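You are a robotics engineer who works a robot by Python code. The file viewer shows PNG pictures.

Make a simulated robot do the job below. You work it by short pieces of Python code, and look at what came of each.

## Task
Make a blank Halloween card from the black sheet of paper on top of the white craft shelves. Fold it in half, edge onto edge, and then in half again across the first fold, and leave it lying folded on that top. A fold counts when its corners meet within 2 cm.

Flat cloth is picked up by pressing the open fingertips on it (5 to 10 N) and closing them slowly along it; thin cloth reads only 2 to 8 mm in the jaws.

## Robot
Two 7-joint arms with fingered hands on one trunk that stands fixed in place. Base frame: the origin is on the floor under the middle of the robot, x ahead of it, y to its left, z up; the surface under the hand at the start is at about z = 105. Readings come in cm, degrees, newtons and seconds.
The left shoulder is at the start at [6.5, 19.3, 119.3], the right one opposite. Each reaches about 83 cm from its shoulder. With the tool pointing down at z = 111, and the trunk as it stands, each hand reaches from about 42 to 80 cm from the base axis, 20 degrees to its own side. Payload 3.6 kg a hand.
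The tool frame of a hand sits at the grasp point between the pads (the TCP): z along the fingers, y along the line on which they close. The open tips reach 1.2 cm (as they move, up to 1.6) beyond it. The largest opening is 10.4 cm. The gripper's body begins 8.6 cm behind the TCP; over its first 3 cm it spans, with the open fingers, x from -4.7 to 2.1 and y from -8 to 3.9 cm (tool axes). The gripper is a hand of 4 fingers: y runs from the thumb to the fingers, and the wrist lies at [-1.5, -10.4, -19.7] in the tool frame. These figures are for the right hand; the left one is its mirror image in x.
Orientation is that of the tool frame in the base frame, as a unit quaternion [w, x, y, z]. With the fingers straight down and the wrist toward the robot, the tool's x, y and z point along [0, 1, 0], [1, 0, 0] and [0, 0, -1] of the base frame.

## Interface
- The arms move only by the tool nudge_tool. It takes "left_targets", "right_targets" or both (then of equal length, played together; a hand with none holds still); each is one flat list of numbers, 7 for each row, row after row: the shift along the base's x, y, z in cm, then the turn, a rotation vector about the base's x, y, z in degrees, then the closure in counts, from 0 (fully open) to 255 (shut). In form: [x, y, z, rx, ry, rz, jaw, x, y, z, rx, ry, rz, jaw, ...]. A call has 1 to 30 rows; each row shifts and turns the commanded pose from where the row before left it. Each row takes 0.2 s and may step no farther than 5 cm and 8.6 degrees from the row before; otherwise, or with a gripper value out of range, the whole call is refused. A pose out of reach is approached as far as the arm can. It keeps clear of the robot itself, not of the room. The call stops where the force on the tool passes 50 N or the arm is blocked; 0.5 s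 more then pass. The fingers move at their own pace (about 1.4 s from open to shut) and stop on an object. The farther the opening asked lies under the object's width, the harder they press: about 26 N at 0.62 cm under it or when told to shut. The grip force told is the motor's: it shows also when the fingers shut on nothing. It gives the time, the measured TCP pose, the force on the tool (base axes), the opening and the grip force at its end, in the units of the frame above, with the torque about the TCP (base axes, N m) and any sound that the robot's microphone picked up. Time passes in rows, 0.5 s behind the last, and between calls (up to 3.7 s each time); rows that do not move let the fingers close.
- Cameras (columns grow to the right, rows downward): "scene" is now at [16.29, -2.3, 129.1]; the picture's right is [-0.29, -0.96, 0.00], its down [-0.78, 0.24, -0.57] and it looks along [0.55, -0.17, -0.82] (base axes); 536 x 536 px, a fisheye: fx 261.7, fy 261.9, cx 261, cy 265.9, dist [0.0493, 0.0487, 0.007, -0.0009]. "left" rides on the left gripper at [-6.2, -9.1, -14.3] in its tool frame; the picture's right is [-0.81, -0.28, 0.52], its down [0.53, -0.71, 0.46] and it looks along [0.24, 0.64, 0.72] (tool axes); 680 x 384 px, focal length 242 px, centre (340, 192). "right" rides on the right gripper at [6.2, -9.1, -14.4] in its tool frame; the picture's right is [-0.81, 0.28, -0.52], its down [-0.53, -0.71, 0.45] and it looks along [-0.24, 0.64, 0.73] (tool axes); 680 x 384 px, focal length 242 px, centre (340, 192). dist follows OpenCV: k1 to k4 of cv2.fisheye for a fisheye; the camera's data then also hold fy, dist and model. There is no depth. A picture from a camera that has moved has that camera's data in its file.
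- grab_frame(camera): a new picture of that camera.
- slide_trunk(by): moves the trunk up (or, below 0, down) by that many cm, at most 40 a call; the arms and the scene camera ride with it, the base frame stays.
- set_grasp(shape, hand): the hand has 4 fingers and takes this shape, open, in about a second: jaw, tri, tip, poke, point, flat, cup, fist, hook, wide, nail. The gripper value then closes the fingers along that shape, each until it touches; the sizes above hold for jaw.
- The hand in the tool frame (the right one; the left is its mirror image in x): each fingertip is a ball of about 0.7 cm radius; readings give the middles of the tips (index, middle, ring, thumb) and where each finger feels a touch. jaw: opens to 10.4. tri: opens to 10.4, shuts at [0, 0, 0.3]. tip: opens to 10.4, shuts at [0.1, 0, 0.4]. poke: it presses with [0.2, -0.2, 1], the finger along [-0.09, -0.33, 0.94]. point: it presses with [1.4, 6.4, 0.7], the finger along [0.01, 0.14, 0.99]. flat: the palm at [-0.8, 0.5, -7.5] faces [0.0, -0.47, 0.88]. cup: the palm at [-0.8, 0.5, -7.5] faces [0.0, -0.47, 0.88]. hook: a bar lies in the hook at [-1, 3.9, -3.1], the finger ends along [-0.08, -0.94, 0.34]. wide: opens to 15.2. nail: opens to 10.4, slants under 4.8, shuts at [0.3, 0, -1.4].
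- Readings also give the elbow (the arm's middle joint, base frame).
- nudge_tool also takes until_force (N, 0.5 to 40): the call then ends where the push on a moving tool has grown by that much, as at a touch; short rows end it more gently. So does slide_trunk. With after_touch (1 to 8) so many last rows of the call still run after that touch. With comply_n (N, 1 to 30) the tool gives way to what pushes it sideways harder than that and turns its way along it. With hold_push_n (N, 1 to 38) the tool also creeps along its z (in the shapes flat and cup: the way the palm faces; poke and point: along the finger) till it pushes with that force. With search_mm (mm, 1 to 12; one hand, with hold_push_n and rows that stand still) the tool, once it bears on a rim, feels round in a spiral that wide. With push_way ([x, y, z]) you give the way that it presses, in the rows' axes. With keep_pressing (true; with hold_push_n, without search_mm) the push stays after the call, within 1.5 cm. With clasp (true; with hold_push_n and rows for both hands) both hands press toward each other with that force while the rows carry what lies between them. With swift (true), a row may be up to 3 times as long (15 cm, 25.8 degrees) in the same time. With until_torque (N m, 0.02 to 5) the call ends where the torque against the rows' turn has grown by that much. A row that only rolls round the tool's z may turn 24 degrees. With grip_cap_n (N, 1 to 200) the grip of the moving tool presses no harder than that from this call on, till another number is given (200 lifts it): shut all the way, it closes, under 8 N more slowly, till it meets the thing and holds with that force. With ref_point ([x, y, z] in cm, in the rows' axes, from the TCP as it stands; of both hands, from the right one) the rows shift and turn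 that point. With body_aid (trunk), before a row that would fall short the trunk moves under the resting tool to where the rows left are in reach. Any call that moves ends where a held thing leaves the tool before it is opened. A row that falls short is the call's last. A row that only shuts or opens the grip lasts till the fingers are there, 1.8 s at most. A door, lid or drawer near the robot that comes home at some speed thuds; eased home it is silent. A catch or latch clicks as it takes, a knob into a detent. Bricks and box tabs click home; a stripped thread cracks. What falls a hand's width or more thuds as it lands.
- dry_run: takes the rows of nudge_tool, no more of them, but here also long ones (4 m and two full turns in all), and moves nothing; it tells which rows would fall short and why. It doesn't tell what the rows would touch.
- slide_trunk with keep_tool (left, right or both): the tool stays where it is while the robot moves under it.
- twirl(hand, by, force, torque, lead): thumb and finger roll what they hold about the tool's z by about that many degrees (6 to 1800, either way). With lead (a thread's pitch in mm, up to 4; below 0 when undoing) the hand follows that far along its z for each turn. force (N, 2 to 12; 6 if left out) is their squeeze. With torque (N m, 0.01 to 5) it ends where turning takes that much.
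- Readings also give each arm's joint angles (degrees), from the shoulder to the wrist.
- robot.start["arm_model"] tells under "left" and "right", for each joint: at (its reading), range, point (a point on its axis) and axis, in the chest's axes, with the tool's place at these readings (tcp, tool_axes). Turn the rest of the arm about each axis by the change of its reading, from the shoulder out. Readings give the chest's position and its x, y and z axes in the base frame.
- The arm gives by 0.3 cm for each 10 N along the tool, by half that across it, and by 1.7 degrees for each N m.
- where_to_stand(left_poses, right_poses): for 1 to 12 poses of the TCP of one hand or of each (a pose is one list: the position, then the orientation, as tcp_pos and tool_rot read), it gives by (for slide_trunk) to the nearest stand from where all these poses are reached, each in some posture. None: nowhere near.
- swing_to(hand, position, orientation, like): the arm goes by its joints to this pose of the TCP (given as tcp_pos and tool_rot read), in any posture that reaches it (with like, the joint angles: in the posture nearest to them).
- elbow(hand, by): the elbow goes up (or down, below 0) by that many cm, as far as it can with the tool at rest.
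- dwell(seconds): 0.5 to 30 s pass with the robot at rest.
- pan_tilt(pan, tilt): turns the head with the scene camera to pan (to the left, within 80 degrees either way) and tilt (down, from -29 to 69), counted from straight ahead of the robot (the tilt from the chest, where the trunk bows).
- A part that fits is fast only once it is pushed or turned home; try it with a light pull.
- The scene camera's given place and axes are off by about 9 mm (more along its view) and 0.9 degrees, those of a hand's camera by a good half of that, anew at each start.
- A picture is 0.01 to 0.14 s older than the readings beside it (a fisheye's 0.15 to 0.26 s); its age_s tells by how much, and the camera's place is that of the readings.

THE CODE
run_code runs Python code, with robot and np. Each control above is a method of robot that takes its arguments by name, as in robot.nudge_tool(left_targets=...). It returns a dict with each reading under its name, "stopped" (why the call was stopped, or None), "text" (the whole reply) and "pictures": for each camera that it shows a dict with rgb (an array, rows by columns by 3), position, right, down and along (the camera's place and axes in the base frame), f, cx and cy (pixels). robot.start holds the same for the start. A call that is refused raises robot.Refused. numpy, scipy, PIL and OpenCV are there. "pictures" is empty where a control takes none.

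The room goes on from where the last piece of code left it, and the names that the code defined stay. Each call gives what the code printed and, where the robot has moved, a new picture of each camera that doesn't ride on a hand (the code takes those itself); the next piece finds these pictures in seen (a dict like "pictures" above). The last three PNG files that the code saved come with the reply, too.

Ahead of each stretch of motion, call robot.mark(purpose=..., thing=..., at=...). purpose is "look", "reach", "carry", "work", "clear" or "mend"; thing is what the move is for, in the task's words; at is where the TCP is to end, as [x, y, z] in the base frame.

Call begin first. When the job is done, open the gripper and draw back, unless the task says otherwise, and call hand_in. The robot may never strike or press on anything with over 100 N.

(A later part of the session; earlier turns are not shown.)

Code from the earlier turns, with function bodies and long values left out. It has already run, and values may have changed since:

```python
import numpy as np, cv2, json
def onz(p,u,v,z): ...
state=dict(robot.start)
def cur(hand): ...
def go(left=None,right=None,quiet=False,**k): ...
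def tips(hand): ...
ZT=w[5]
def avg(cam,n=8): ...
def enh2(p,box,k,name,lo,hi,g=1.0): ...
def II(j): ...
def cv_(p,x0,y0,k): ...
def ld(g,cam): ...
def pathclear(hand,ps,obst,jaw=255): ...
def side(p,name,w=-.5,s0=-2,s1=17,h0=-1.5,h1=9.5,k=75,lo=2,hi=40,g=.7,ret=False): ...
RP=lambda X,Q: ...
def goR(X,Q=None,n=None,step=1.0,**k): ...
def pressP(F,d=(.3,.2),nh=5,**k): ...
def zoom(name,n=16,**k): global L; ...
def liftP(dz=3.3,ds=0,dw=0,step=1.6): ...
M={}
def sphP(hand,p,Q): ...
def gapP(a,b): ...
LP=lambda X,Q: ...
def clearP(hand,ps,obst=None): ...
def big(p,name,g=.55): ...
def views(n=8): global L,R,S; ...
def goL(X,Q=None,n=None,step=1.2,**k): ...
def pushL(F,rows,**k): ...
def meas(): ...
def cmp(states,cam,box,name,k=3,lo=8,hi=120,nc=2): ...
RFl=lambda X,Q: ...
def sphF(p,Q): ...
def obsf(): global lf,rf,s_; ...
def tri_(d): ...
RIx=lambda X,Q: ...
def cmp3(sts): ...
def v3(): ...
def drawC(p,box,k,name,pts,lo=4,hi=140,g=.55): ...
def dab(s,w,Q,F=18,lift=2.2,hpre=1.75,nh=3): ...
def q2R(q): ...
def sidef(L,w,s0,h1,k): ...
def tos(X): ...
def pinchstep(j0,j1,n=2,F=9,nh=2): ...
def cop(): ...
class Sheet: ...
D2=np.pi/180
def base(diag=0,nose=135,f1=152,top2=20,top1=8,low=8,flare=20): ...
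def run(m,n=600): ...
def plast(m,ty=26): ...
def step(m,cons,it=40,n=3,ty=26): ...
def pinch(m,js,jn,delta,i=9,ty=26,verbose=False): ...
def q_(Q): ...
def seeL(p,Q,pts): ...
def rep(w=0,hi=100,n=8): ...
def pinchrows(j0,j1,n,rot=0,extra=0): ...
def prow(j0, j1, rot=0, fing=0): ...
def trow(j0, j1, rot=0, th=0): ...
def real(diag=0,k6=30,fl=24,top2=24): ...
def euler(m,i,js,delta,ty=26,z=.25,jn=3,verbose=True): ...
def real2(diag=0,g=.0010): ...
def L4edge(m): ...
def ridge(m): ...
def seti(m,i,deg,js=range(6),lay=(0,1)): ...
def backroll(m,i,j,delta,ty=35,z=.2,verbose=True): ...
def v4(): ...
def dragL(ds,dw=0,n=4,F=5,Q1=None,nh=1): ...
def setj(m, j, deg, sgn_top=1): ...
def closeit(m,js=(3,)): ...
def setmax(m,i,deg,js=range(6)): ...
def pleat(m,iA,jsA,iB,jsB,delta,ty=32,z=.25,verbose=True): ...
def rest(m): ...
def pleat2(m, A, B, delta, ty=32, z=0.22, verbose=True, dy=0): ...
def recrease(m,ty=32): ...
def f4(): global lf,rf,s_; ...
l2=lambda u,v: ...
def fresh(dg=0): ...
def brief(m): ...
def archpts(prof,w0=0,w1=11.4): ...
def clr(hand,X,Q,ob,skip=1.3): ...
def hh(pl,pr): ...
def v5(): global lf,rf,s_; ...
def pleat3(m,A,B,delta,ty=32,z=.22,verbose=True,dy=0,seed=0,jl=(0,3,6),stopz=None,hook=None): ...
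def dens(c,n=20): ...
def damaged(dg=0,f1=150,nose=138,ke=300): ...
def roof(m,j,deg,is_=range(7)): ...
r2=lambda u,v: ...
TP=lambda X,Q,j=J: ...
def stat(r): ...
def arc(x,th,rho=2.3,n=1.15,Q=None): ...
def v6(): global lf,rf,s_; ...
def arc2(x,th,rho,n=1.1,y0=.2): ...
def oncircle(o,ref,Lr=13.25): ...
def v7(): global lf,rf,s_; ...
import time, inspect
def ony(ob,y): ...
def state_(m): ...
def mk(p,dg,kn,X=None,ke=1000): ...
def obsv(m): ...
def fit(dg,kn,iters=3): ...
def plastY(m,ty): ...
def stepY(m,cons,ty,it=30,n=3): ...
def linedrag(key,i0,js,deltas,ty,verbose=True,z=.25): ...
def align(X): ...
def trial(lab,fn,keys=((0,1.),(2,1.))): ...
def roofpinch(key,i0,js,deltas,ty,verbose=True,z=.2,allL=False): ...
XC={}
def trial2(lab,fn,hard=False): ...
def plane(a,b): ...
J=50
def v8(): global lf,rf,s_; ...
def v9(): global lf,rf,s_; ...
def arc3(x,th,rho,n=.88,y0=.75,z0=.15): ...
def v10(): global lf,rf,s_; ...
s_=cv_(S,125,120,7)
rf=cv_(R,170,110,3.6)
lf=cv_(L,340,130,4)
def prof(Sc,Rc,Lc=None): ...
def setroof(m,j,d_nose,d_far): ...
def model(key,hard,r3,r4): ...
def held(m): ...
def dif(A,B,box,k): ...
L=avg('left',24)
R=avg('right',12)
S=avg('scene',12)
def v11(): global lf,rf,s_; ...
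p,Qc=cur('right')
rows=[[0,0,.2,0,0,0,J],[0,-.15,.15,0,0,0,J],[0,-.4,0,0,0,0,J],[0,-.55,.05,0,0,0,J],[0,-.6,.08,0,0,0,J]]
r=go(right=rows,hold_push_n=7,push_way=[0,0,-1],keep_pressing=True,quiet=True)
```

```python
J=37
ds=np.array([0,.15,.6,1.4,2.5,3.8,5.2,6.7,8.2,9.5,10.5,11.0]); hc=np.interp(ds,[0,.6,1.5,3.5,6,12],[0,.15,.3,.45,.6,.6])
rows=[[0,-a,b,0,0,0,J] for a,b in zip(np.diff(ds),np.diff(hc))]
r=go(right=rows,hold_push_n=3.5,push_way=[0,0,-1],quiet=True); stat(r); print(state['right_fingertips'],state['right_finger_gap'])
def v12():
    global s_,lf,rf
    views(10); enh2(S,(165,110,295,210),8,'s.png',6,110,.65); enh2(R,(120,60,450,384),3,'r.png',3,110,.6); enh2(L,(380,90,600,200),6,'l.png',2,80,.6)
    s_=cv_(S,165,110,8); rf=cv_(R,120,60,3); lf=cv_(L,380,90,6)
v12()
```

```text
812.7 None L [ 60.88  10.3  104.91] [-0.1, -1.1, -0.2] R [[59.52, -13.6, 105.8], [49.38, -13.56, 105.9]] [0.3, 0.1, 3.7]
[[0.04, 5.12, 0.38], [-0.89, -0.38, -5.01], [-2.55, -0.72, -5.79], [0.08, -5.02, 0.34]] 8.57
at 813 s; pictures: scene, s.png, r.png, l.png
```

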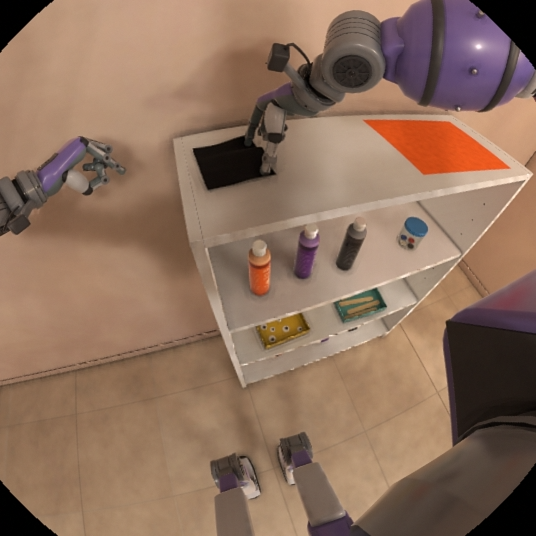

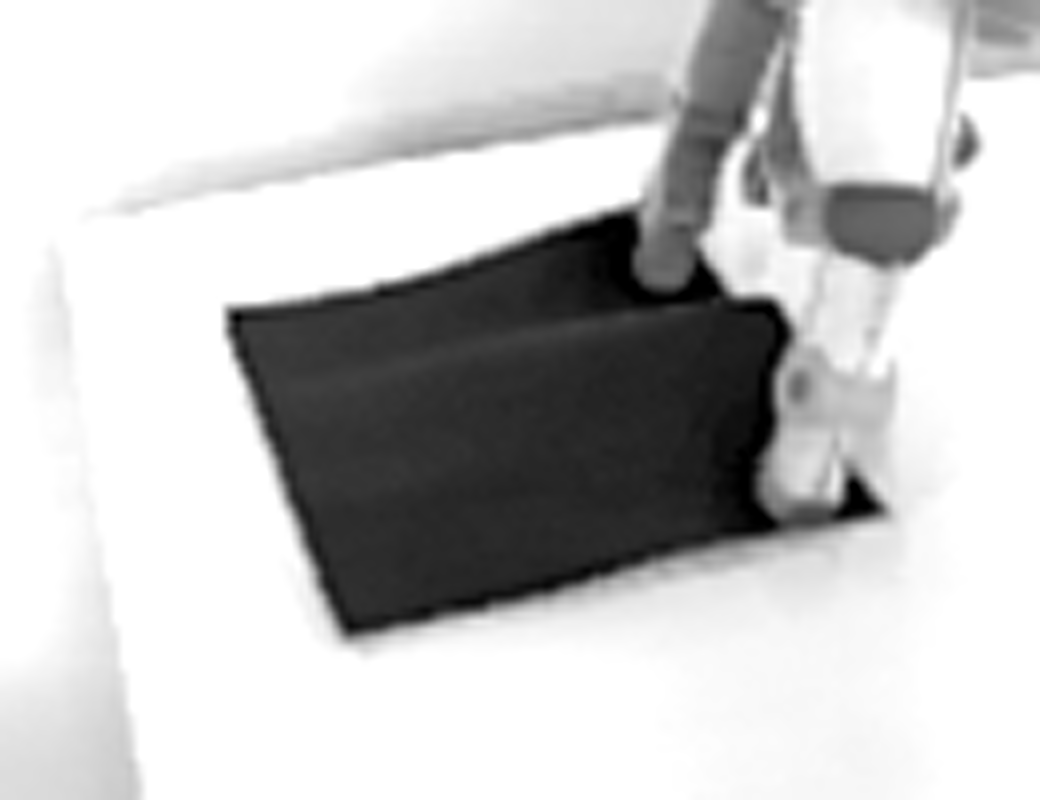

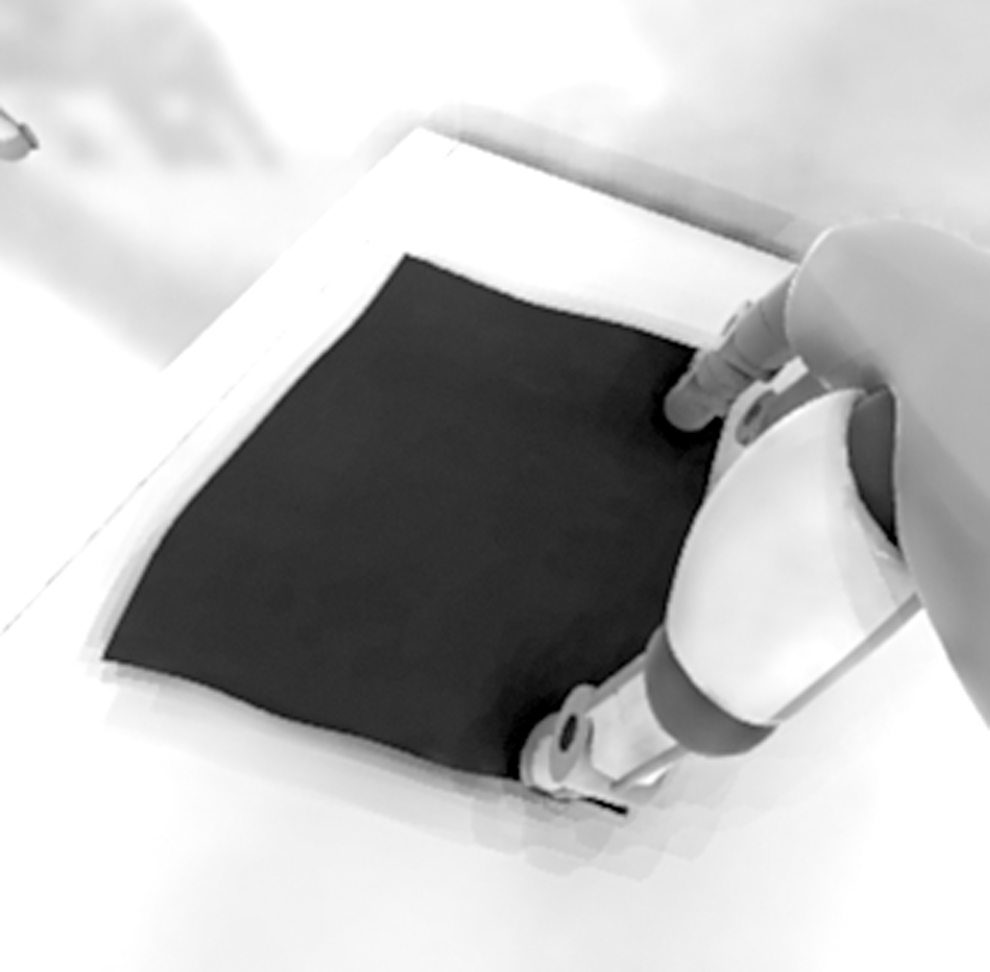

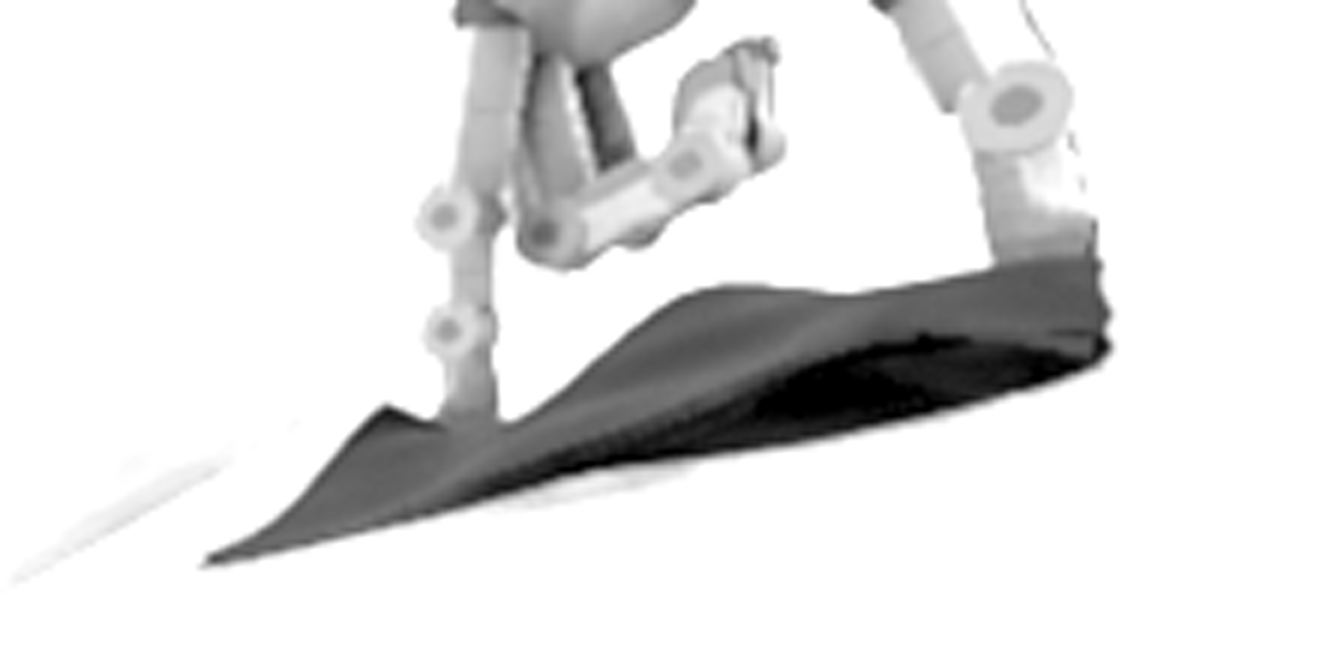

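```python
tri_({'c4':(s_(225,310),rf(405,253),lf(203,560)),'nl':(s_(347,641),rf(102,657),lf(1110,352)),'nr':(s_(893,514),rf(628,812))})
p,Qc=cur('right'); T=tips('right'); ref=T[0]-p
rows=[[0,0,.12,0,2.2,0,J]]*4+[[0,0,.3,0,0,0,J]]*2
robot.mark(purpose='clear',thing='black paper',at=[float(x) for x in p+[0,0,7]])
r=go(right=rows,ref_point=list(ref),quiet=True); stat(r); v12()
```

```text
c4 [ 61.47  -3.5  105.48] [ 0.62 -1.78  0.71] [0.01, 0.07, 0.07]
nl [ 48.24  -4.08 105.25] [13.78 -0.35  0.48] [0.1, 0.1, 0.13]
nr [ 48.97 -15.24 105.  ] [12.33 10.74  0.23] [0.02, 0.02]
814.2 None L [ 60.91  10.3  104.9 ] [-0.4, 0.5, 0.6] R [[59.34, -13.73, 106.71], [49.09, -13.65, 108.47]] [-0.7, -0.5, -0.1]
at 814 s; pictures: scene, s.png, r.png, l.png
```

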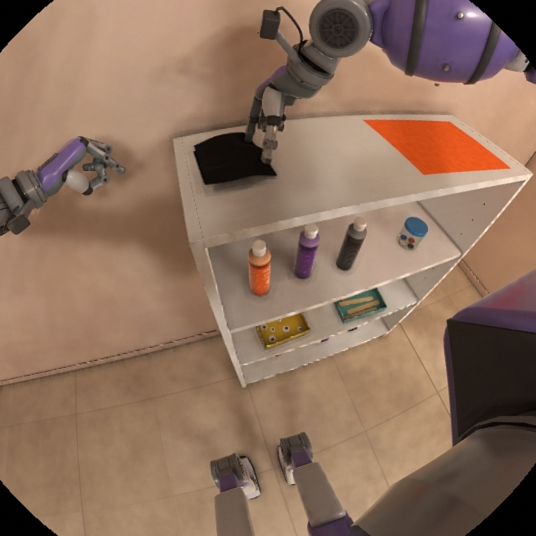

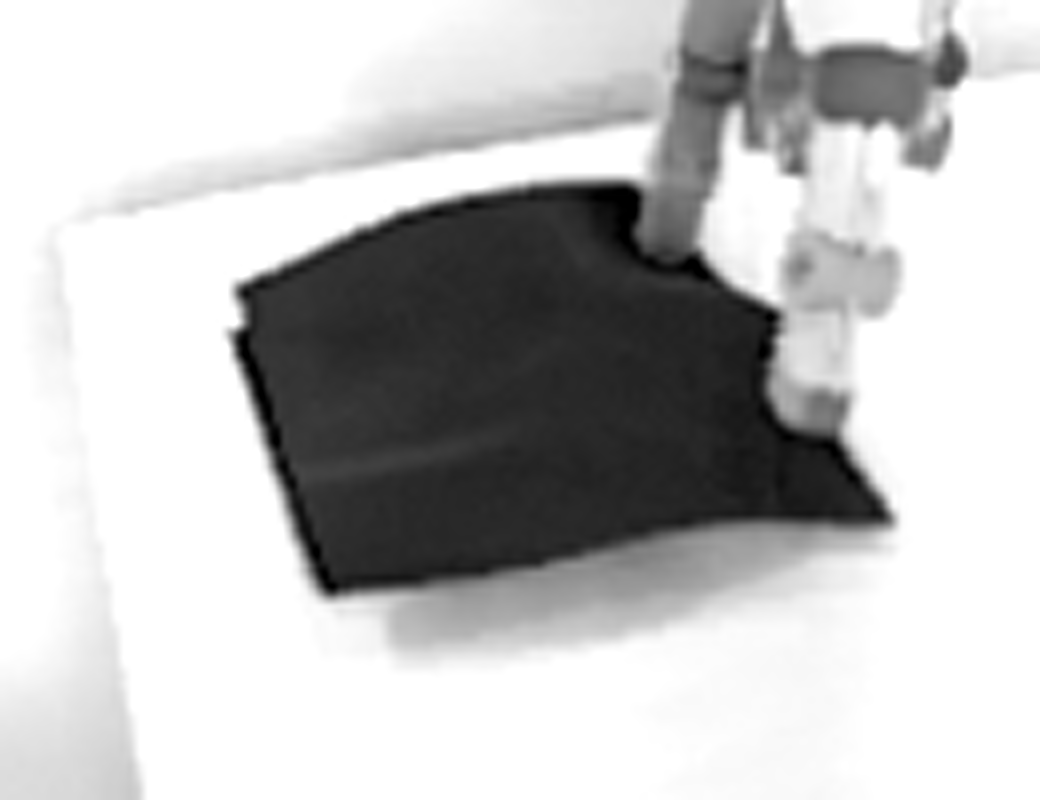

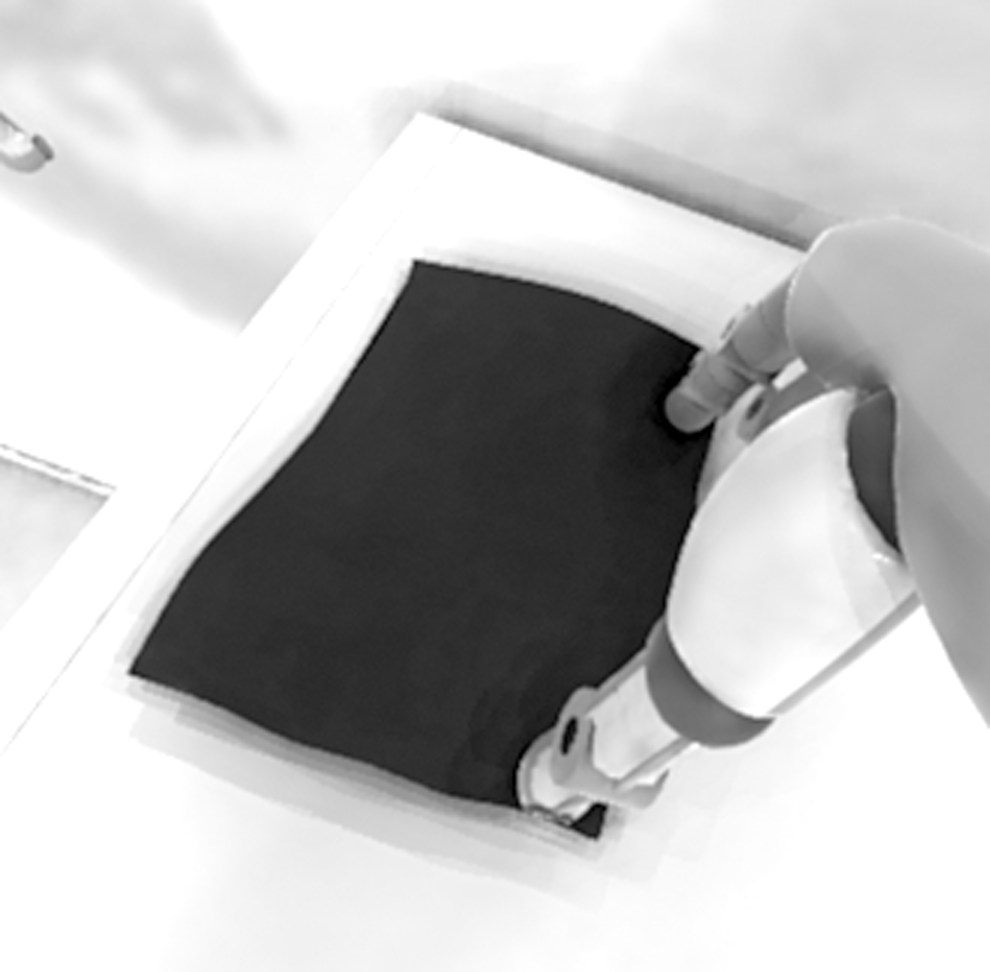

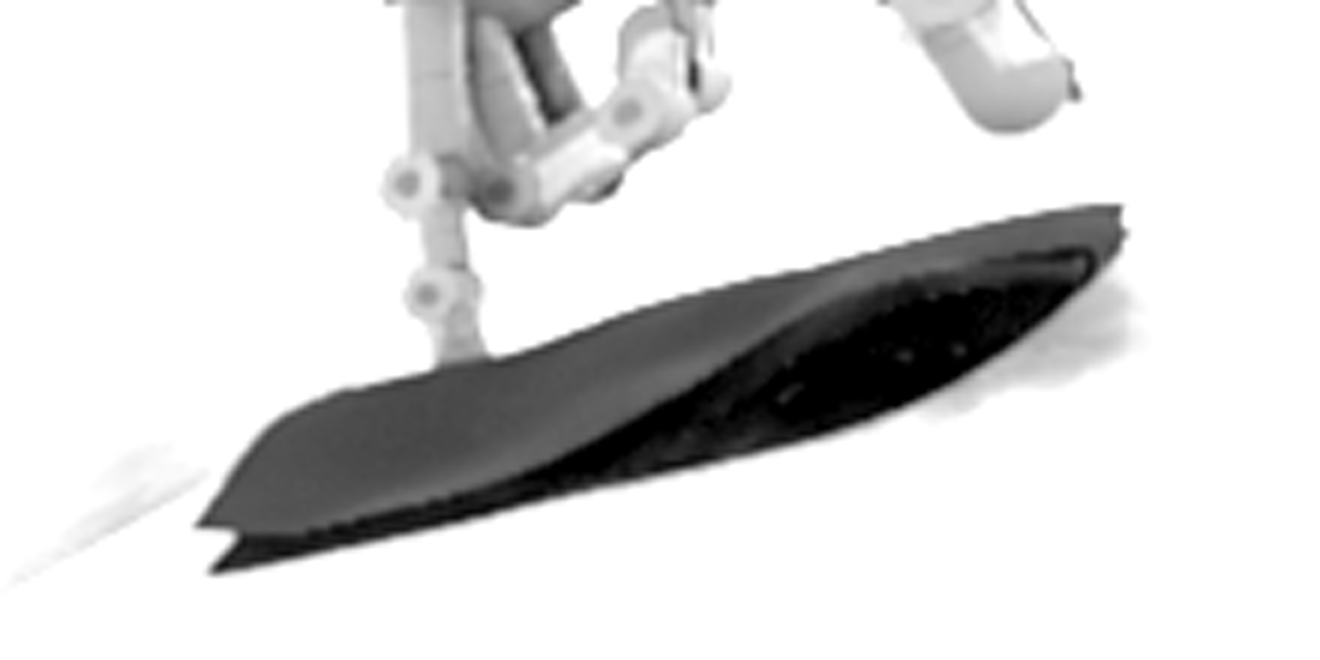

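```python
p,Qc=cur('right'); T=tips('right'); ref=T[0]-p
rows=[[0,0,.3,0,0,0,J]]*5+[[0,-.2,.7,0,-1,0,J],[0,-.5,1.2,0,-1.5,0,J],[0,-.8,1.5,0,-1.5,0,J],[0,-.8,1.4,0,-1.5,0,J],[0,-.5,.7,0,-1,0,J]]
r=go(right=rows,ref_point=list(ref),quiet=True); stat(r); v12()
```

```text
816.6 None L [ 60.96  10.35 104.97] [-0.3, -0.8, -0.3] R [[59.48, -16.32, 113.7], [49.09, -16.34, 114.27]] [0.2, -0.3, 0.7]
at 817 s; pictures: scene, s.png, r.png, l.png
```

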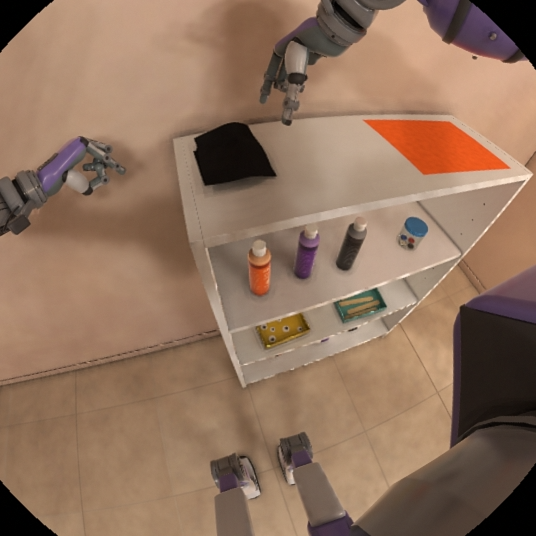

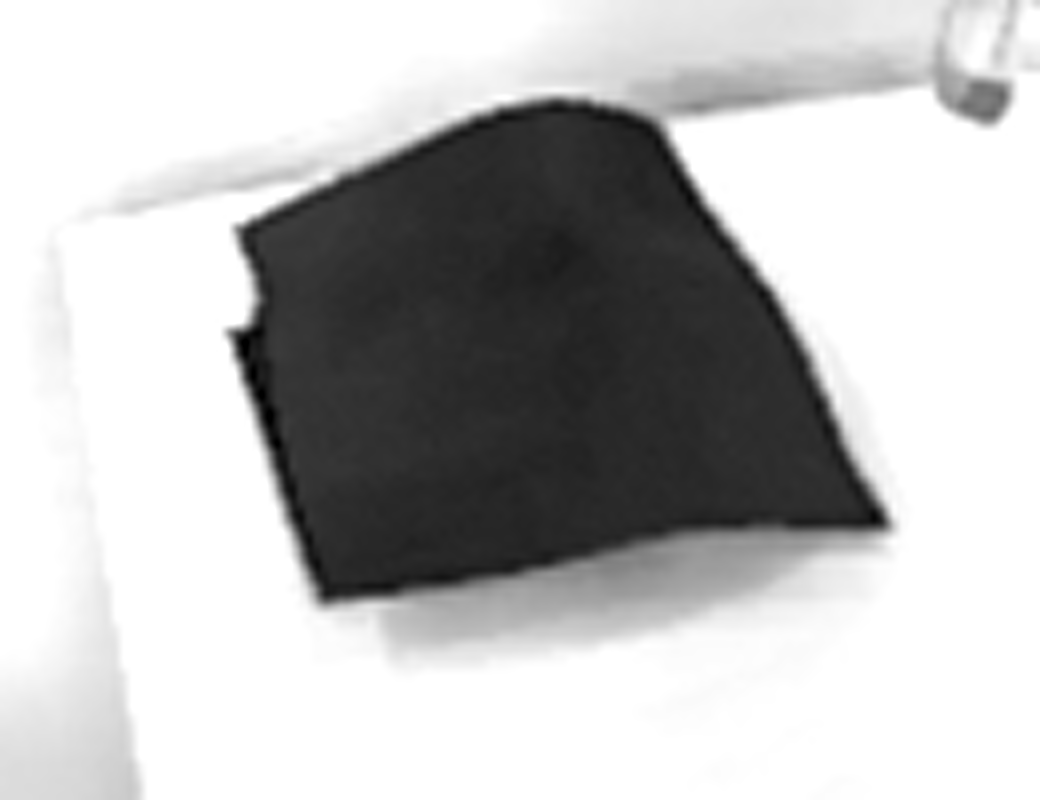

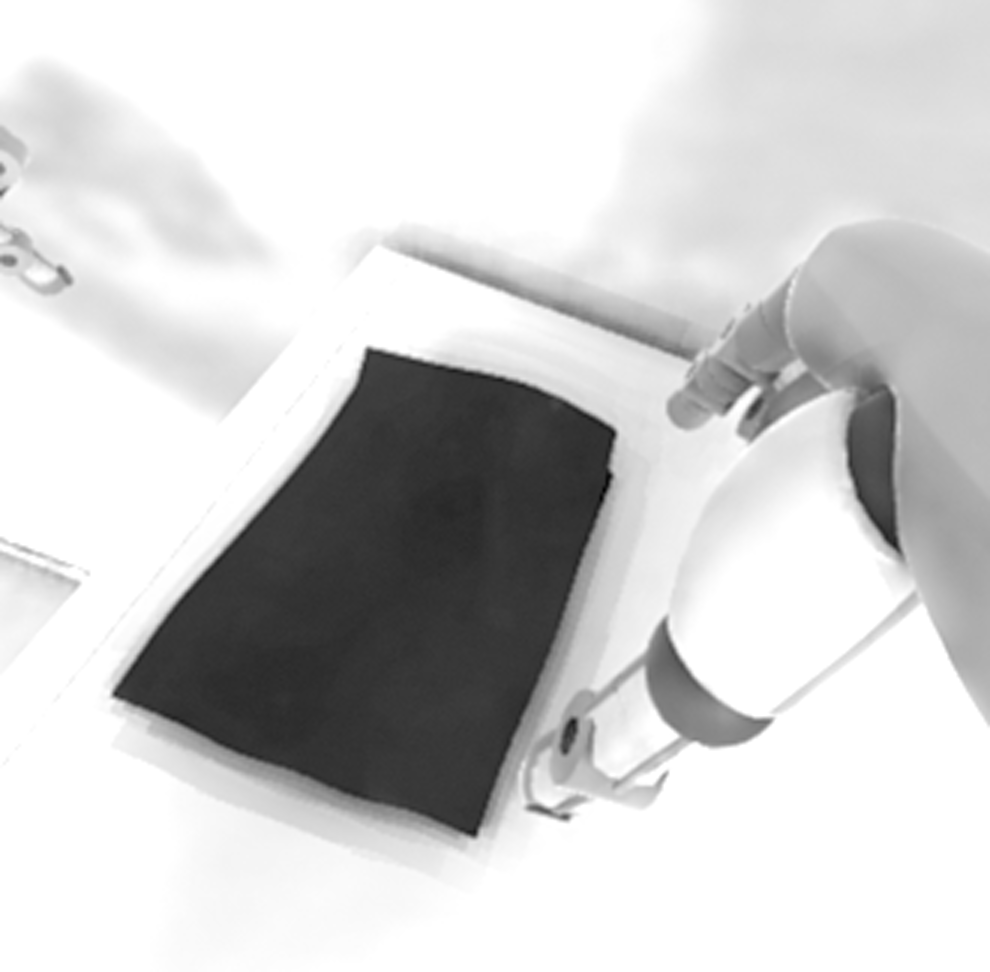

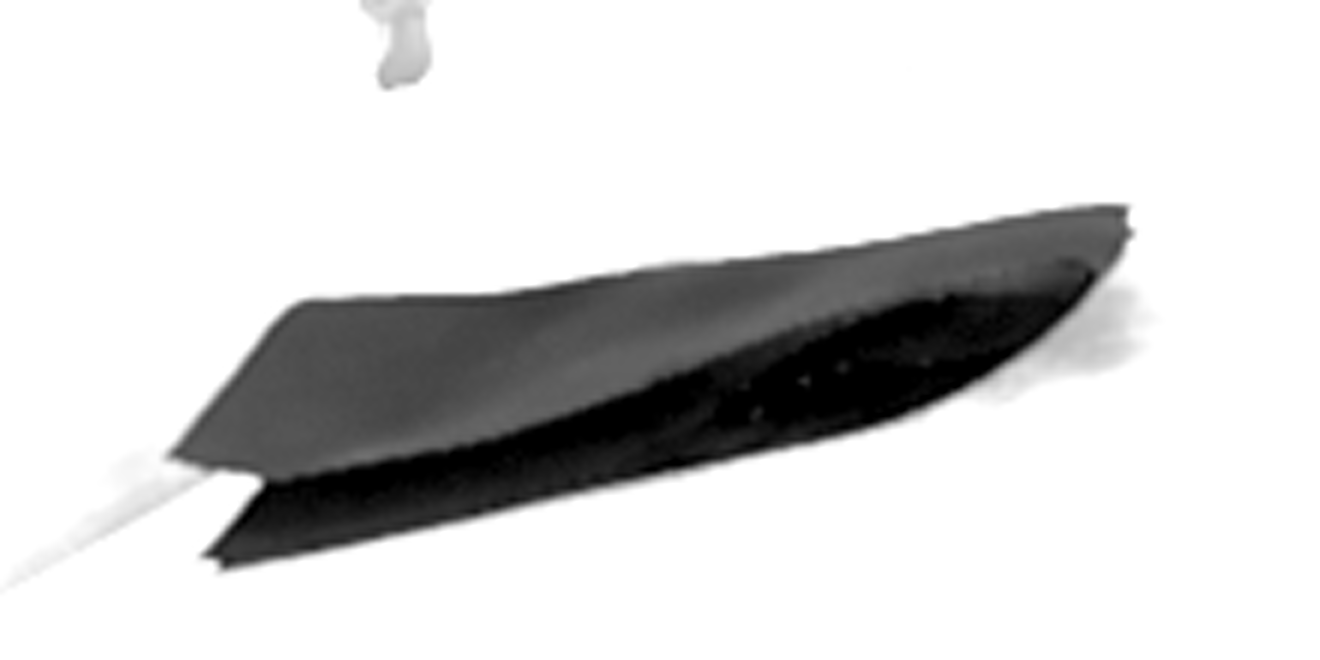

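```python
tri_({'c4':(s_(235,229),rf(368,348),lf(167,457)),'c3':(s_(227,329),lf(202,556)),'c1':(s_(230,335),lf(219,572)),'nl':(s_(320,604),rf(111,695),lf(1097,272)),'nr':(s_(894,527),rf(476,837),lf(1132,232)),'rT':(s_(661,122),rf(617,431))})
print([ (onz(*rf(613,473),ZT+h).round(2).tolist(),np.linalg.norm(onz(*rf(613,473),ZT+h)-M['nr']).round(2),np.linalg.norm(onz(*rf(613,473),ZT+h)-M['rT']).round(2)) for h in (0,.3,.6,1,1.5)])
for a,b in (('c4','c1'),('c4','c3'),('c1','nl'),('c4','nl'),('rT','nr')): print(a,b,np.linalg.norm(M[a]-M[b]).round(2))
prof([(320,604),(420,590),(510,573),(600,548),(690,529),(790,525),(894,527)],[(111,695),(170,718),(240,755),(310,775),(370,801),(420,811),(476,837)])
print()
prof([(235,229),(330,182),(420,143),(490,112),(550,98),(610,105),(661,122)],[(368,348),(430,362),(480,373),(520,382),(560,399),(590,415),(617,431)])
print()
prof([(894,527),(845,445),(805,350),(765,282),(710,210),(661,122)],[(476,837),(510,745),(545,660),(575,570),(605,480),(617,431)])
```

```text
c4 [ 61.68  -4.09 107.39] [ 0.37 -1.21  2.62] [0.05, 0.05, 0.1]
c3 [ 61.24  -3.44 105.33] [ 0.85 -1.83  0.56] [0.21, 0.21]
c1 [ 61.13  -3.5  105.06] [ 0.96 -1.76  0.29] [0.07, 0.07]
nl [ 48.22  -3.8  106.28] [13.82 -0.63  1.51] [0.12, 0.01, 0.11]
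nr [ 48.4  -14.98 105.19] [12.92 10.51  0.42] [0.08, 0.11, 0.16]
rT [ 61.66 -14.21 108.09] [-0.26  8.89  3.32] [0.1, 0.1]
[([61.8, -14.58, 104.77], 13.42, 3.34), ([61.62, -14.59, 105.07], 13.23, 3.04), ([61.45, -14.61, 105.37], 13.05, 2.75), ([61.21, -14.63, 105.77], 12.83, 2.4), ([60.91, -14.66, 106.27], 12.56, 2.01)]
c4 c1 2.47
c4 c3 2.2
c1 nl 12.97
c4 nl 13.51
rT nr 13.59
(320, 604) [115. 697.] [48.24 -3.81  1.34] [0.01, 0.01]
(420, 590) [175. 720.] [48.23 -5.65  1.19] [0.02, 0.02]
(510, 573) [226. 748.] [48.07 -7.35  1.23] [0.01, 0.01]
(600, 548) [282. 767.] [48.11 -9.09  1.35] [0.01, 0.01]
(690, 529) [338. 787.] [ 48.14 -10.82   1.38] [0.02, 0.02]
(790, 525) [410. 809.] [ 48.32 -12.87   0.89] [0.0, 0.0]
(894, 527) [476. 837.] [ 48.29 -14.96   0.43] [0.03, 0.03]

(235, 229) [368. 348.] [61.66 -4.09  2.57] [0.0, 0.0]
(330, 182) [418. 359.] [61.43 -6.35  3.38] [0.01, 0.01]
(420, 143) [470. 371.] [61.4  -8.47  3.93] [0.0, 0.0]
(490, 112) [509. 380.] [ 61.27 -10.08   4.45] [0.02, 0.02]
(550, 98) [544. 392.] [ 61.19 -11.45   4.59] [0.02, 0.02]
(610, 105) [582. 411.] [ 61.37 -12.88   4.1 ] [0.01, 0.01]
(661, 122) [612. 428.] [ 61.58 -14.08   3.4 ] [0.01, 0.01]

(894, 527) [476. 837.] [ 48.29 -14.96   0.43] [0.03, 0.03]
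(845, 445) [510. 745.] [ 50.84 -14.87   0.79] [0.0, 0.0]
(805, 350) [547. 654.] [ 53.62 -14.92   1.47] [0.01, 0.01]
(765, 282) [569. 588.] [ 55.78 -14.77   2.  ] [0.02, 0.02]
(710, 210) [599. 498.] [ 59.35 -14.57   2.09] [0.01, 0.01]
(661, 122) [617. 431.] [ 61.66 -14.21   3.32] [0.1, 0.1]
at 817 s; pictures: none, as the robot has not moved
```

```python
L=avg('left',24); enh2(L,(400,115,580,195),7.5,'l.png',0,45,.55); l7=cv_(L,400,115,7.5)
R=avg('right',24); enh2(R,(150,160,340,350),5,'r.png',6,24,1.)
S=avg('scene',24); enh2(S,(185,115,285,195),10,'s.png',4,30,1.)
for nm,pts in (('L4',[(1080,260),(950,275),(830,315),(700,365),(580,415),(450,455),(280,480),(167,457)]),('L1',[(1097,278),(1000,365),(880,422),(700,465),(500,510),(219,572)])):
    print(nm,[ (ony(lf(*p),-3.85)[[0,2]]-[0,ZT]).round(1).tolist() for i,p in enumerate(pts)])
```

```text
L4 [[48.4, 1.8], [49.7, 2.1], [51.0, 2.0], [52.7, 1.8], [54.5, 1.5], [56.5, 1.4], [59.6, 1.7], [61.6, 2.7]]
L1 [[48.3, 1.5], [49.4, 0.7], [50.8, 0.3], [53.1, 0.3], [56.1, 0.3], [61.4, 0.3]]
at 817 s; pictures: l.png, r.png, s.png
```

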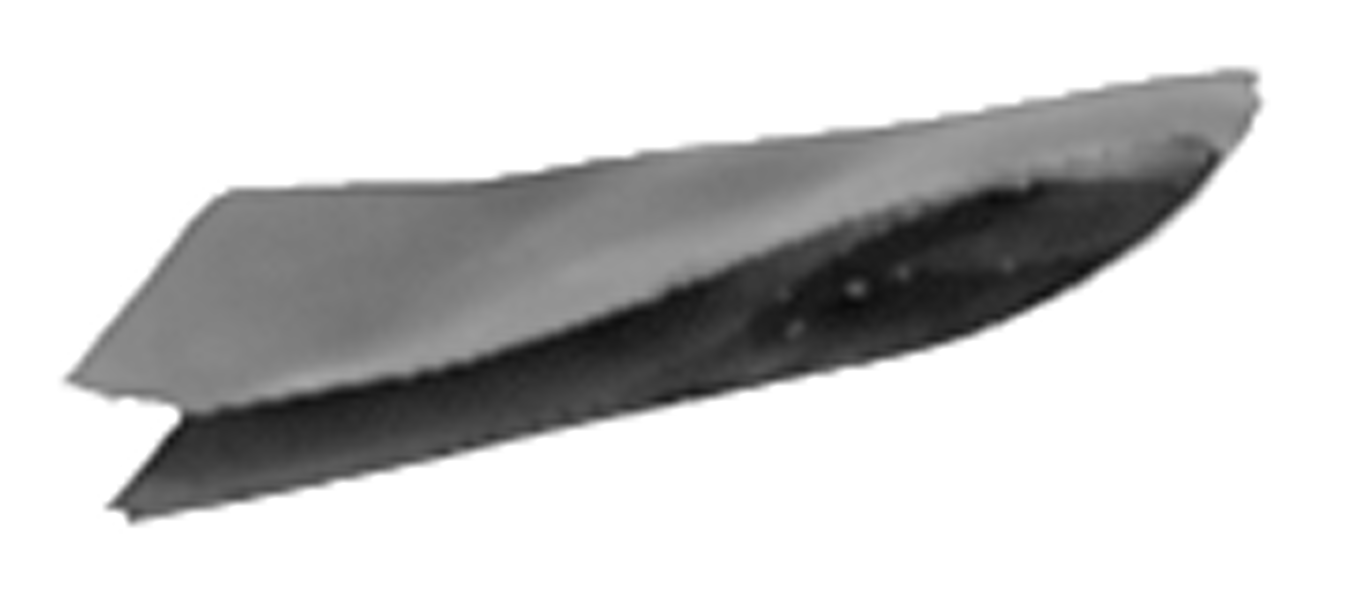

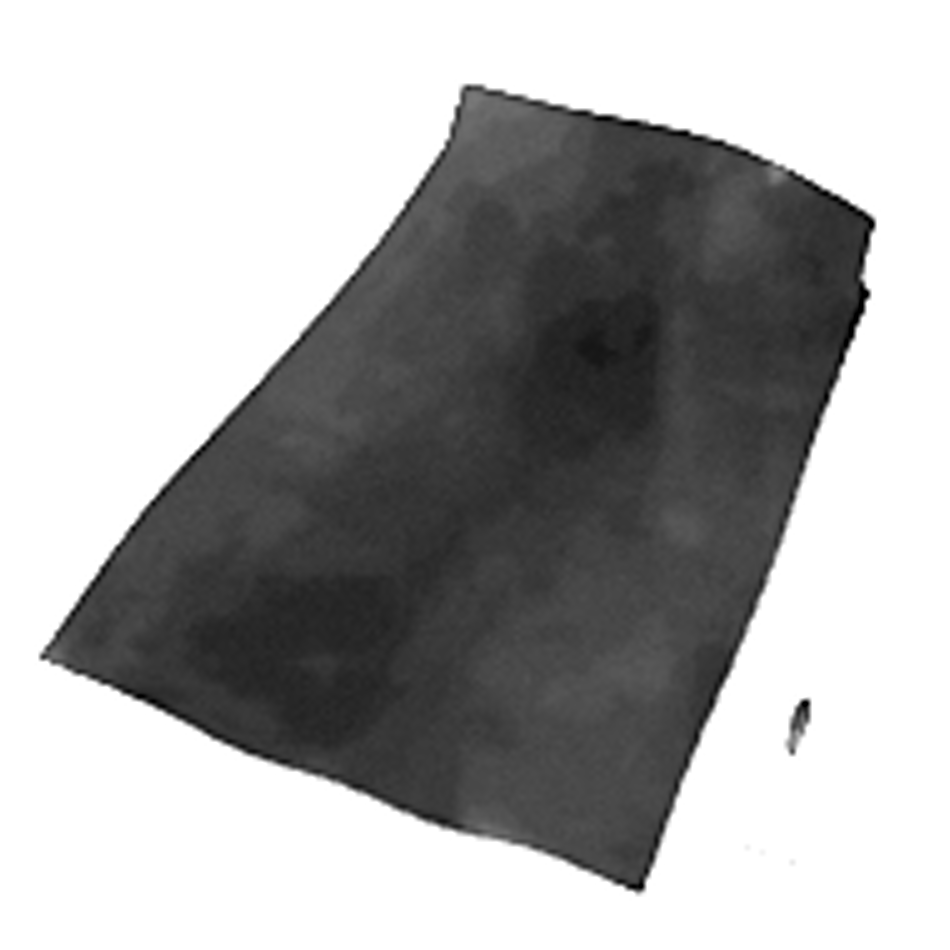

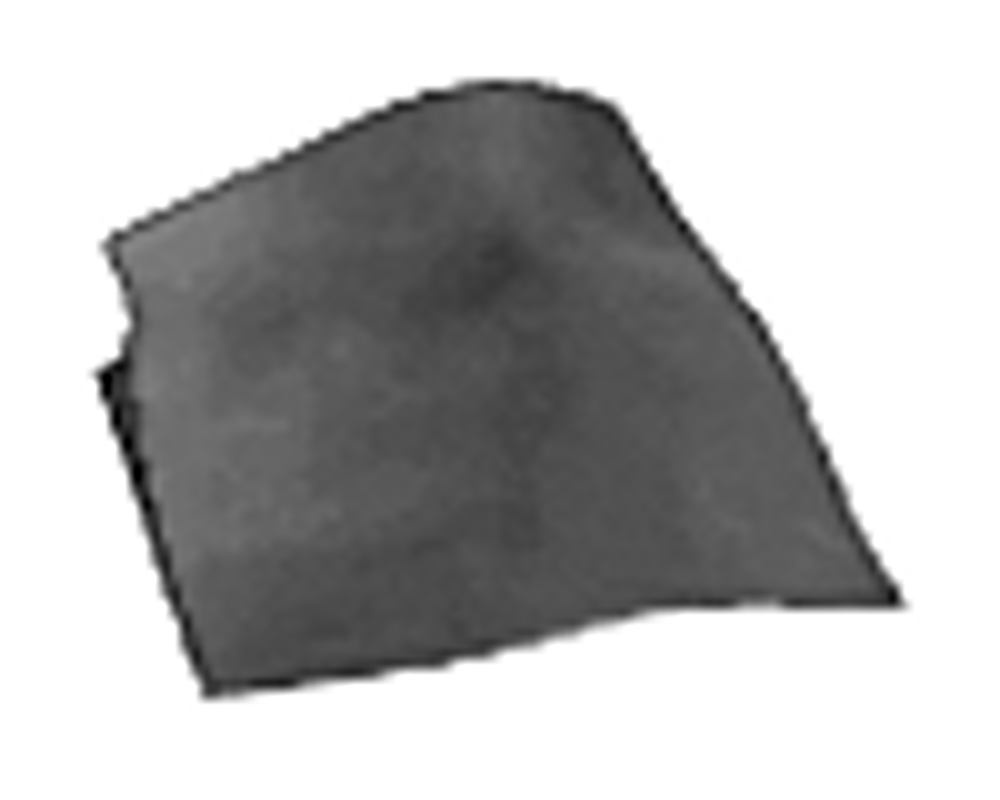

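```python
nm2='noseL noseR f1 t8 t9 t8r t11 t11r fl4 fl3 flr r3 r4n r4f low'.split()
q0=np.array([135,130,140,15,20,5,-12,12,-28,-10,-28,15,52,38,10.]); sg2=np.array([8,8,8,10,10,10,10,10,10,12,10,8,8,8,6.])
def mk2(p,dg,X=None,kn=1.,ke=1000):
    P=dict(zip(nm2,p)); m=Sheet(diag=dg); m.g=.001; m.ke=ke
    def seti(i,deg,js=range(6),lay=(0,1)):
        if 0 in lay: m.t0[m.line_i(i,js)]=deg*D2
        if 1 in lay: m.t0[m.line_i(i,[11-j for j in js])]=-deg*D2
    for j in range(6): seti(7,P['noseL']+(P['noseR']-P['noseL'])*j/5,[j])
    m.k[m.line_i(7)]*=kn; m.t0[m.line_j(6)]=P['f1']*D2
    seti(8,P['t8'],range(4)); seti(9,P['t9'],range(4)); seti(8,P['t8r'],range(4,6)); seti(11,P['t11'],range(4),(0,)); seti(11,P['t11r'],range(4,6))
    seti(13,P['fl4'],range(4),(0,)); seti(13,P['fl3'],range(4),(1,)); seti(13,P['flr'],range(4,6)); seti(6,P['low']); seti(5,P['low'])
    setroof(m,3,P['r3'],P['r3']); setroof(m,4,P['r4n'],P['r4f']); m.seti=seti
    if X is not None: m.X=X.copy()
    return m
def ob2(m):
    z=lambda i,j:m.X[m.id(i,j),2]
    return np.array([z(i,0) for i in range(7,15)]+[z(i,6) for i in range(7,15)]+[z(7,j) for j in range(1,6)]+[z(14,j) for j in range(1,6)]+[z(14,12),z(6,0),z(5,0),z(14,0),z(14,6)])
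y2=np.array([1.5,2.05,1.9,1.6,1.4,1.45,1.7,2.6, .42,.68,1.1,1.55,1.97,2.05,2.15,3.3, 1.2,1.23,1.35,1.38,.9, 3.25,3.8,4.3,4.6,4.1, .55,.45,.3,2.6,3.3])-.2
F2={}
def fit2(dg,iters=4,kn=1.):
    p=q0.copy(); m=mk2(p,dg,align(XC[(dg,1.)]) if (dg,1.) in XC else None,kn); m.solve(300); X=m.X
    for it in range(iters):
        y=ob2(m); Jm=[]
        for k in range(len(p)):
            q=p.copy(); q[k]+=3; mm=mk2(q,dg,X,kn); mm.solve(25); Jm.append((ob2(mm)-y)/3)
        Jm=np.array(Jm).T/.22; A=np.vstack([Jm,np.diag(1/sg2)]); b=np.r_[(y2-y)/.22,(q0-p)/sg2]
        p=p+np.linalg.lstsq(A,b,rcond=None)[0]*.7; m=mk2(p,dg,X,kn); m.solve(250); X=m.X
    F2[dg]=(p,align(X)); print(dg,dict(zip(nm2,p.round(0))),'rms',np.sqrt(np.mean((ob2(m)-y2)**2)).round(2)); state_(m)
t0=time.time(); fit2(0); fit2(2); fit2(1); print(time.time()-t0)
```

```text
0 {'noseL': 167.0, 'noseR': 122.0, 'f1': 136.0, 't8': 26.0, 't9': 37.0, 't8r': 7.0, 't11': -3.0, 't11r': 24.0, 'fl4': -27.0, 'fl3': -19.0, 'flr': -42.0, 'r3': 35.0, 'r4n': 21.0, 'r4f': 10.0, 'low': 13.0} rms 0.66
 L4 left [2.3, 2.5, 2.4, 1.9, 1.7, 1.7, 1.7, 2.3] 
 L3 left [2.3, 2.4, 2.2, 1.4, 1.1, 0.9, 0.8, 1.0] 
 ridge   [0.8, 1.4, 1.6, 1.8, 2.0, 2.1, 2.2, 2.4] 
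 far L4  [2.3, 2.8, 3.4, 4.0, 3.7, 3.2, 2.4] far L3 [1.0, 1.5, 1.9, 2.5, 2.4, 2.1, 2.4] 
 nose    [2.3, 2.3, 2.3, 2.3, 1.8, 1.3, 0.8] far L1 [0.4, 0.9, 1.3, 1.8, 1.1, 0.4, 0.2]
  d14 2.01 (plan 0.8) d12 0.54 d34 1.30 d23 0.35 dr 2.28 max 4.0 L4 [144, 20, 25, 0, 6, 0, -32]
2 {'noseL': 154.0, 'noseR': 137.0, 'f1': 86.0, 't8': 12.0, 't9': 3.0, 't8r': -3.0, 't11': -17.0, 't11r': 11.0, 'fl4': -32.0, 'fl3': 13.0, 'flr': -32.0, 'r3': 15.0, 'r4n': 24.0, 'r4f': 20.0, 'low': 12.0} rms 0.75
 L4 left [1.6, 1.8, 1.7, 1.6, 1.4, 1.4, 1.1, 1.5] 
 L3 left [1.6, 1.7, 1.4, 1.2, 1.1, 1.0, 1.0, 0.8] 
 ridge   [1.3, 1.6, 1.8, 2.0, 2.1, 2.2, 2.4, 2.5] 
 far L4  [1.5, 2.2, 2.8, 3.4, 3.9, 3.6, 2.5] far L3 [0.8, 1.4, 1.9, 2.4, 2.4, 2.0, 2.5] 
 nose    [1.6, 2.0, 2.4, 2.7, 2.4, 1.9, 1.3] far L1 [0.6, 1.2, 1.7, 1.8, 1.0, 0.0, 0.2]
  d14 1.27 (plan 0.8) d12 0.49 d34 0.85 d23 0.02 dr 2.40 max 3.9 L4 [146, 7, 2, 0, -8, 0, -32]
1 {'noseL': 149.0, 'noseR': 129.0, 'f1': 110.0, 't8': 14.0, 't9': 29.0, 't8r': 3.0, 't11': -11.0, 't11r': 15.0, 'fl4': -31.0, 'fl3': -4.0, 'flr': -24.0, 'r3': 23.0, 'r4n': 39.0, 'r4f': 46.0, 'low': 5.0} rms 0.78
 L4 left [1.1, 1.5, 1.7, 1.4, 1.2, 1.2, 1.1, 1.7] 
 L3 left [1.1, 1.5, 1.7, 1.1, 0.8, 0.7, 0.6, 0.6] 
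 ridge   [0.4, 0.8, 0.9, 1.0, 1.1, 1.3, 1.4, 1.5] 
 far L4  [1.7, 2.1, 2.6, 3.1, 3.4, 2.6, 1.5] far L3 [0.6, 1.2, 1.8, 2.6, 2.7, 1.7, 1.5] 
 nose    [1.1, 1.6, 2.0, 2.5, 2.5, 1.4, 0.4] far L1 [0.2, 1.0, 1.8, 2.5, 2.4, 0.9, -0.0]
  d14 1.52 (plan 0.1) d12 0.33 d34 1.12 d23 0.19 dr 1.65 max 3.4 L4 [139, 10, 19, 0, -3, 0, -29]
62.66413450241089
at 817 s; pictures: none, as the robot has not moved
```

```python
def mk3(dg,X=None,kn=1.,ke=1000,**kw):
    P=dict(zip(nm2,q0)); P.update(kw); return mk2(np.array([P[k] for k in nm2]),dg,X,kn,ke)
t0=time.time(); B={}
for dg in (0,2):
  for lab,kw in (('a',dict(r4n=52,r4f=38)),('b',dict(r4n=40,r4f=35)),('c',dict(r4n=32,r4f=35,r3=10)),('d',dict(r4n=40,r4f=35,ke=200,flr=-35))):
    m=mk3(dg,align(XC[(dg,1.)]),**kw); m.solve(500); B[dg,lab]=(kw,align(m.X)); print(dg,lab,'rms',np.sqrt(np.mean((ob2(m)-y2)**2)).round(2)); state_(m)
print(time.time()-t0)
```

```text
0 a rms 0.99
 L4 left [1.9, 2.3, 2.2, 1.9, 1.7, 1.8, 1.7, 2.3] 
 L3 left [2.0, 2.3, 2.1, 1.5, 1.2, 1.0, 0.9, 1.0] 
 ridge   [0.2, 0.4, 0.5, 0.5, 0.6, 0.7, 0.7, 0.8] 
 far L4  [2.3, 2.6, 2.8, 3.1, 3.2, 2.1, 0.8] far L3 [1.0, 1.4, 1.8, 2.3, 2.4, 1.4, 0.8] 
 nose    [1.9, 2.1, 2.2, 2.4, 2.5, 1.3, 0.2] far L1 [0.0, 0.6, 1.3, 1.9, 1.9, 0.8, -0.0]
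  d14 2.39 (plan 0.8) d12 0.83 d34 1.39 d23 0.19 dr 0.99 max 3.2 L4 [132, 12, 13, 0, -4, 0, -28]
0 b rms 0.78
 L4 left [2.1, 2.5, 2.4, 2.1, 1.9, 2.0, 2.0, 2.7] 
 L3 left [2.2, 2.4, 2.2, 1.6, 1.2, 1.0, 0.9, 0.9] 
 ridge   [0.4, 0.7, 0.8, 1.0, 1.1, 1.2, 1.3, 1.4] 
 far L4  [2.7, 2.9, 3.1, 3.4, 3.5, 2.6, 1.4] far L3 [0.9, 1.2, 1.6, 2.1, 2.3, 1.7, 1.4] 
 nose    [2.1, 2.1, 2.1, 2.1, 2.0, 1.2, 0.4] far L1 [-0.0, 0.4, 0.8, 1.3, 1.3, 0.5, -0.0]
  d14 2.88 (plan 1.1) d12 0.94 d34 1.79 d23 0.20 dr 1.60 max 3.5 L4 [132, 12, 13, 0, -4, 0, -28]
0 c rms 0.72
 L4 left [2.1, 2.6, 2.7, 2.5, 2.4, 2.7, 2.8, 3.6] 
 L3 left [2.1, 2.6, 2.4, 1.8, 1.5, 1.2, 1.1, 1.2] 
 ridge   [0.2, 0.8, 1.1, 1.4, 1.7, 1.9, 2.2, 2.4] 
 far L4  [3.6, 3.8, 3.9, 4.1, 4.2, 3.4, 2.4] far L3 [1.2, 1.3, 1.5, 2.0, 2.4, 2.3, 2.4] 
 nose    [2.1, 1.9, 1.7, 1.5, 1.3, 0.8, 0.2] far L1 [-0.0, -0.0, 0.1, 0.4, 0.6, 0.1, -0.0]
  d14 3.79 (plan 1.1) d12 1.20 d34 2.49 d23 0.26 dr 2.53 max 4.2 L4 [132, 12, 13, 0, -4, 0, -28]
0 d rms 0.66
 L4 left [2.1, 2.5, 2.6, 2.2, 2.0, 2.2, 2.3, 3.0] 
 L3 left [2.2, 2.5, 2.3, 1.6, 1.2, 1.0, 0.8, 1.0] 
 ridge   [0.3, 0.7, 0.9, 1.1, 1.4, 1.5, 1.7, 1.9] 
 far L4  [3.0, 3.2, 3.5, 3.8, 3.9, 3.0, 1.9] far L3 [1.0, 1.2, 1.6, 2.2, 2.5, 2.1, 1.9] 
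 nose    [2.1, 2.0, 1.9, 1.9, 1.7, 1.0, 0.3] far L1 [-0.0, 0.2, 0.5, 1.0, 1.1, 0.3, 0.0]
  d14 3.22 (plan 1.2) d12 1.02 d34 2.07 d23 0.24 dr 2.06 max 3.9 L4 [132, 12, 13, 0, -4, 0, -30]
2 a rms 1.05
 L4 left [1.6, 2.1, 2.3, 2.1, 1.9, 1.9, 1.6, 2.0] 
 L3 left [1.6, 2.1, 2.0, 1.4, 1.2, 1.0, 0.8, 0.9] 
 ridge   [0.3, 0.5, 0.5, 0.6, 0.6, 0.7, 0.7, 0.7] 
 far L4  [2.0, 2.3, 2.6, 2.9, 3.0, 2.0, 0.7] far L3 [0.9, 1.3, 1.8, 2.3, 2.4, 1.4, 0.7] 
 nose    [1.6, 1.9, 2.2, 2.5, 2.7, 1.5, 0.3] far L1 [0.1, 0.8, 1.4, 2.1, 2.0, 0.8, -0.0]
  d14 1.87 (plan 0.4) d12 0.61 d34 1.12 d23 0.24 dr 0.83 max 3.0 L4 [132, 12, 13, 0, -4, 0, -28]
2 b rms 0.98
 L4 left [1.9, 2.5, 2.8, 2.7, 2.5, 2.6, 2.4, 2.9] 
 L3 left [1.9, 2.4, 2.3, 1.8, 1.5, 1.3, 1.1, 1.2] 
 ridge   [0.4, 0.6, 0.7, 0.7, 0.8, 0.9, 1.0, 1.1] 
 far L4  [2.9, 3.0, 3.2, 3.3, 3.3, 2.2, 1.1] far L3 [1.2, 1.5, 1.8, 2.2, 2.3, 1.5, 1.1] 
 nose    [1.9, 2.0, 2.1, 2.2, 2.2, 1.3, 0.4] far L1 [-0.0, 0.5, 1.0, 1.5, 1.5, 0.6, -0.0]
  d14 2.94 (plan 0.7) d12 1.13 d34 1.69 d23 0.25 dr 1.14 max 3.3 L4 [132, 12, 13, 0, -4, 0, -28]
2 c rms 1.33
 L4 left [1.9, 2.8, 3.4, 3.6, 3.7, 4.0, 4.1, 4.9] 
 L3 left [1.9, 2.8, 2.8, 2.4, 2.1, 2.0, 1.9, 2.0] 
 ridge   [0.4, 1.1, 1.4, 1.7, 2.1, 2.4, 2.7, 3.0] 
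 far L4  [4.9, 5.0, 5.0, 5.0, 4.9, 4.0, 3.0] far L3 [2.0, 2.1, 2.2, 2.6, 3.0, 2.8, 3.0] 
 nose    [1.9, 1.7, 1.5, 1.4, 1.2, 0.8, 0.4] far L1 [-0.0, -0.0, 0.1, 0.4, 0.6, 0.2, 0.2]
  d14 4.97 (plan 0.9) d12 2.08 d34 2.91 d23 0.26 dr 2.86 max 5.0 L4 [132, 12, 13, 0, -4, 0, -28]
2 d rms 0.91
 L4 left [1.8, 2.4, 2.6, 2.5, 2.2, 2.3, 2.0, 2.5] 
 L3 left [1.8, 2.3, 2.2, 1.6, 1.2, 0.9, 0.8, 0.8] 
 ridge   [0.4, 0.7, 0.8, 0.9, 1.0, 1.0, 1.0, 1.2] 
 far L4  [2.5, 2.7, 3.0, 3.2, 3.2, 2.2, 1.2] far L3 [0.8, 1.1, 1.5, 2.0, 2.1, 1.5, 1.2] 
 nose    [1.8, 1.9, 2.0, 2.2, 2.2, 1.3, 0.4] far L1 [-0.0, 0.4, 0.8, 1.2, 1.3, 0.4, -0.0]
  d14 2.58 (plan 0.6) d12 0.82 d34 1.73 d23 0.27 dr 1.20 max 3.2 L4 [132, 12, 13, 0, -4, 0, -30]
28.528261423110962
at 817 s; pictures: none, as the robot has not moved
```

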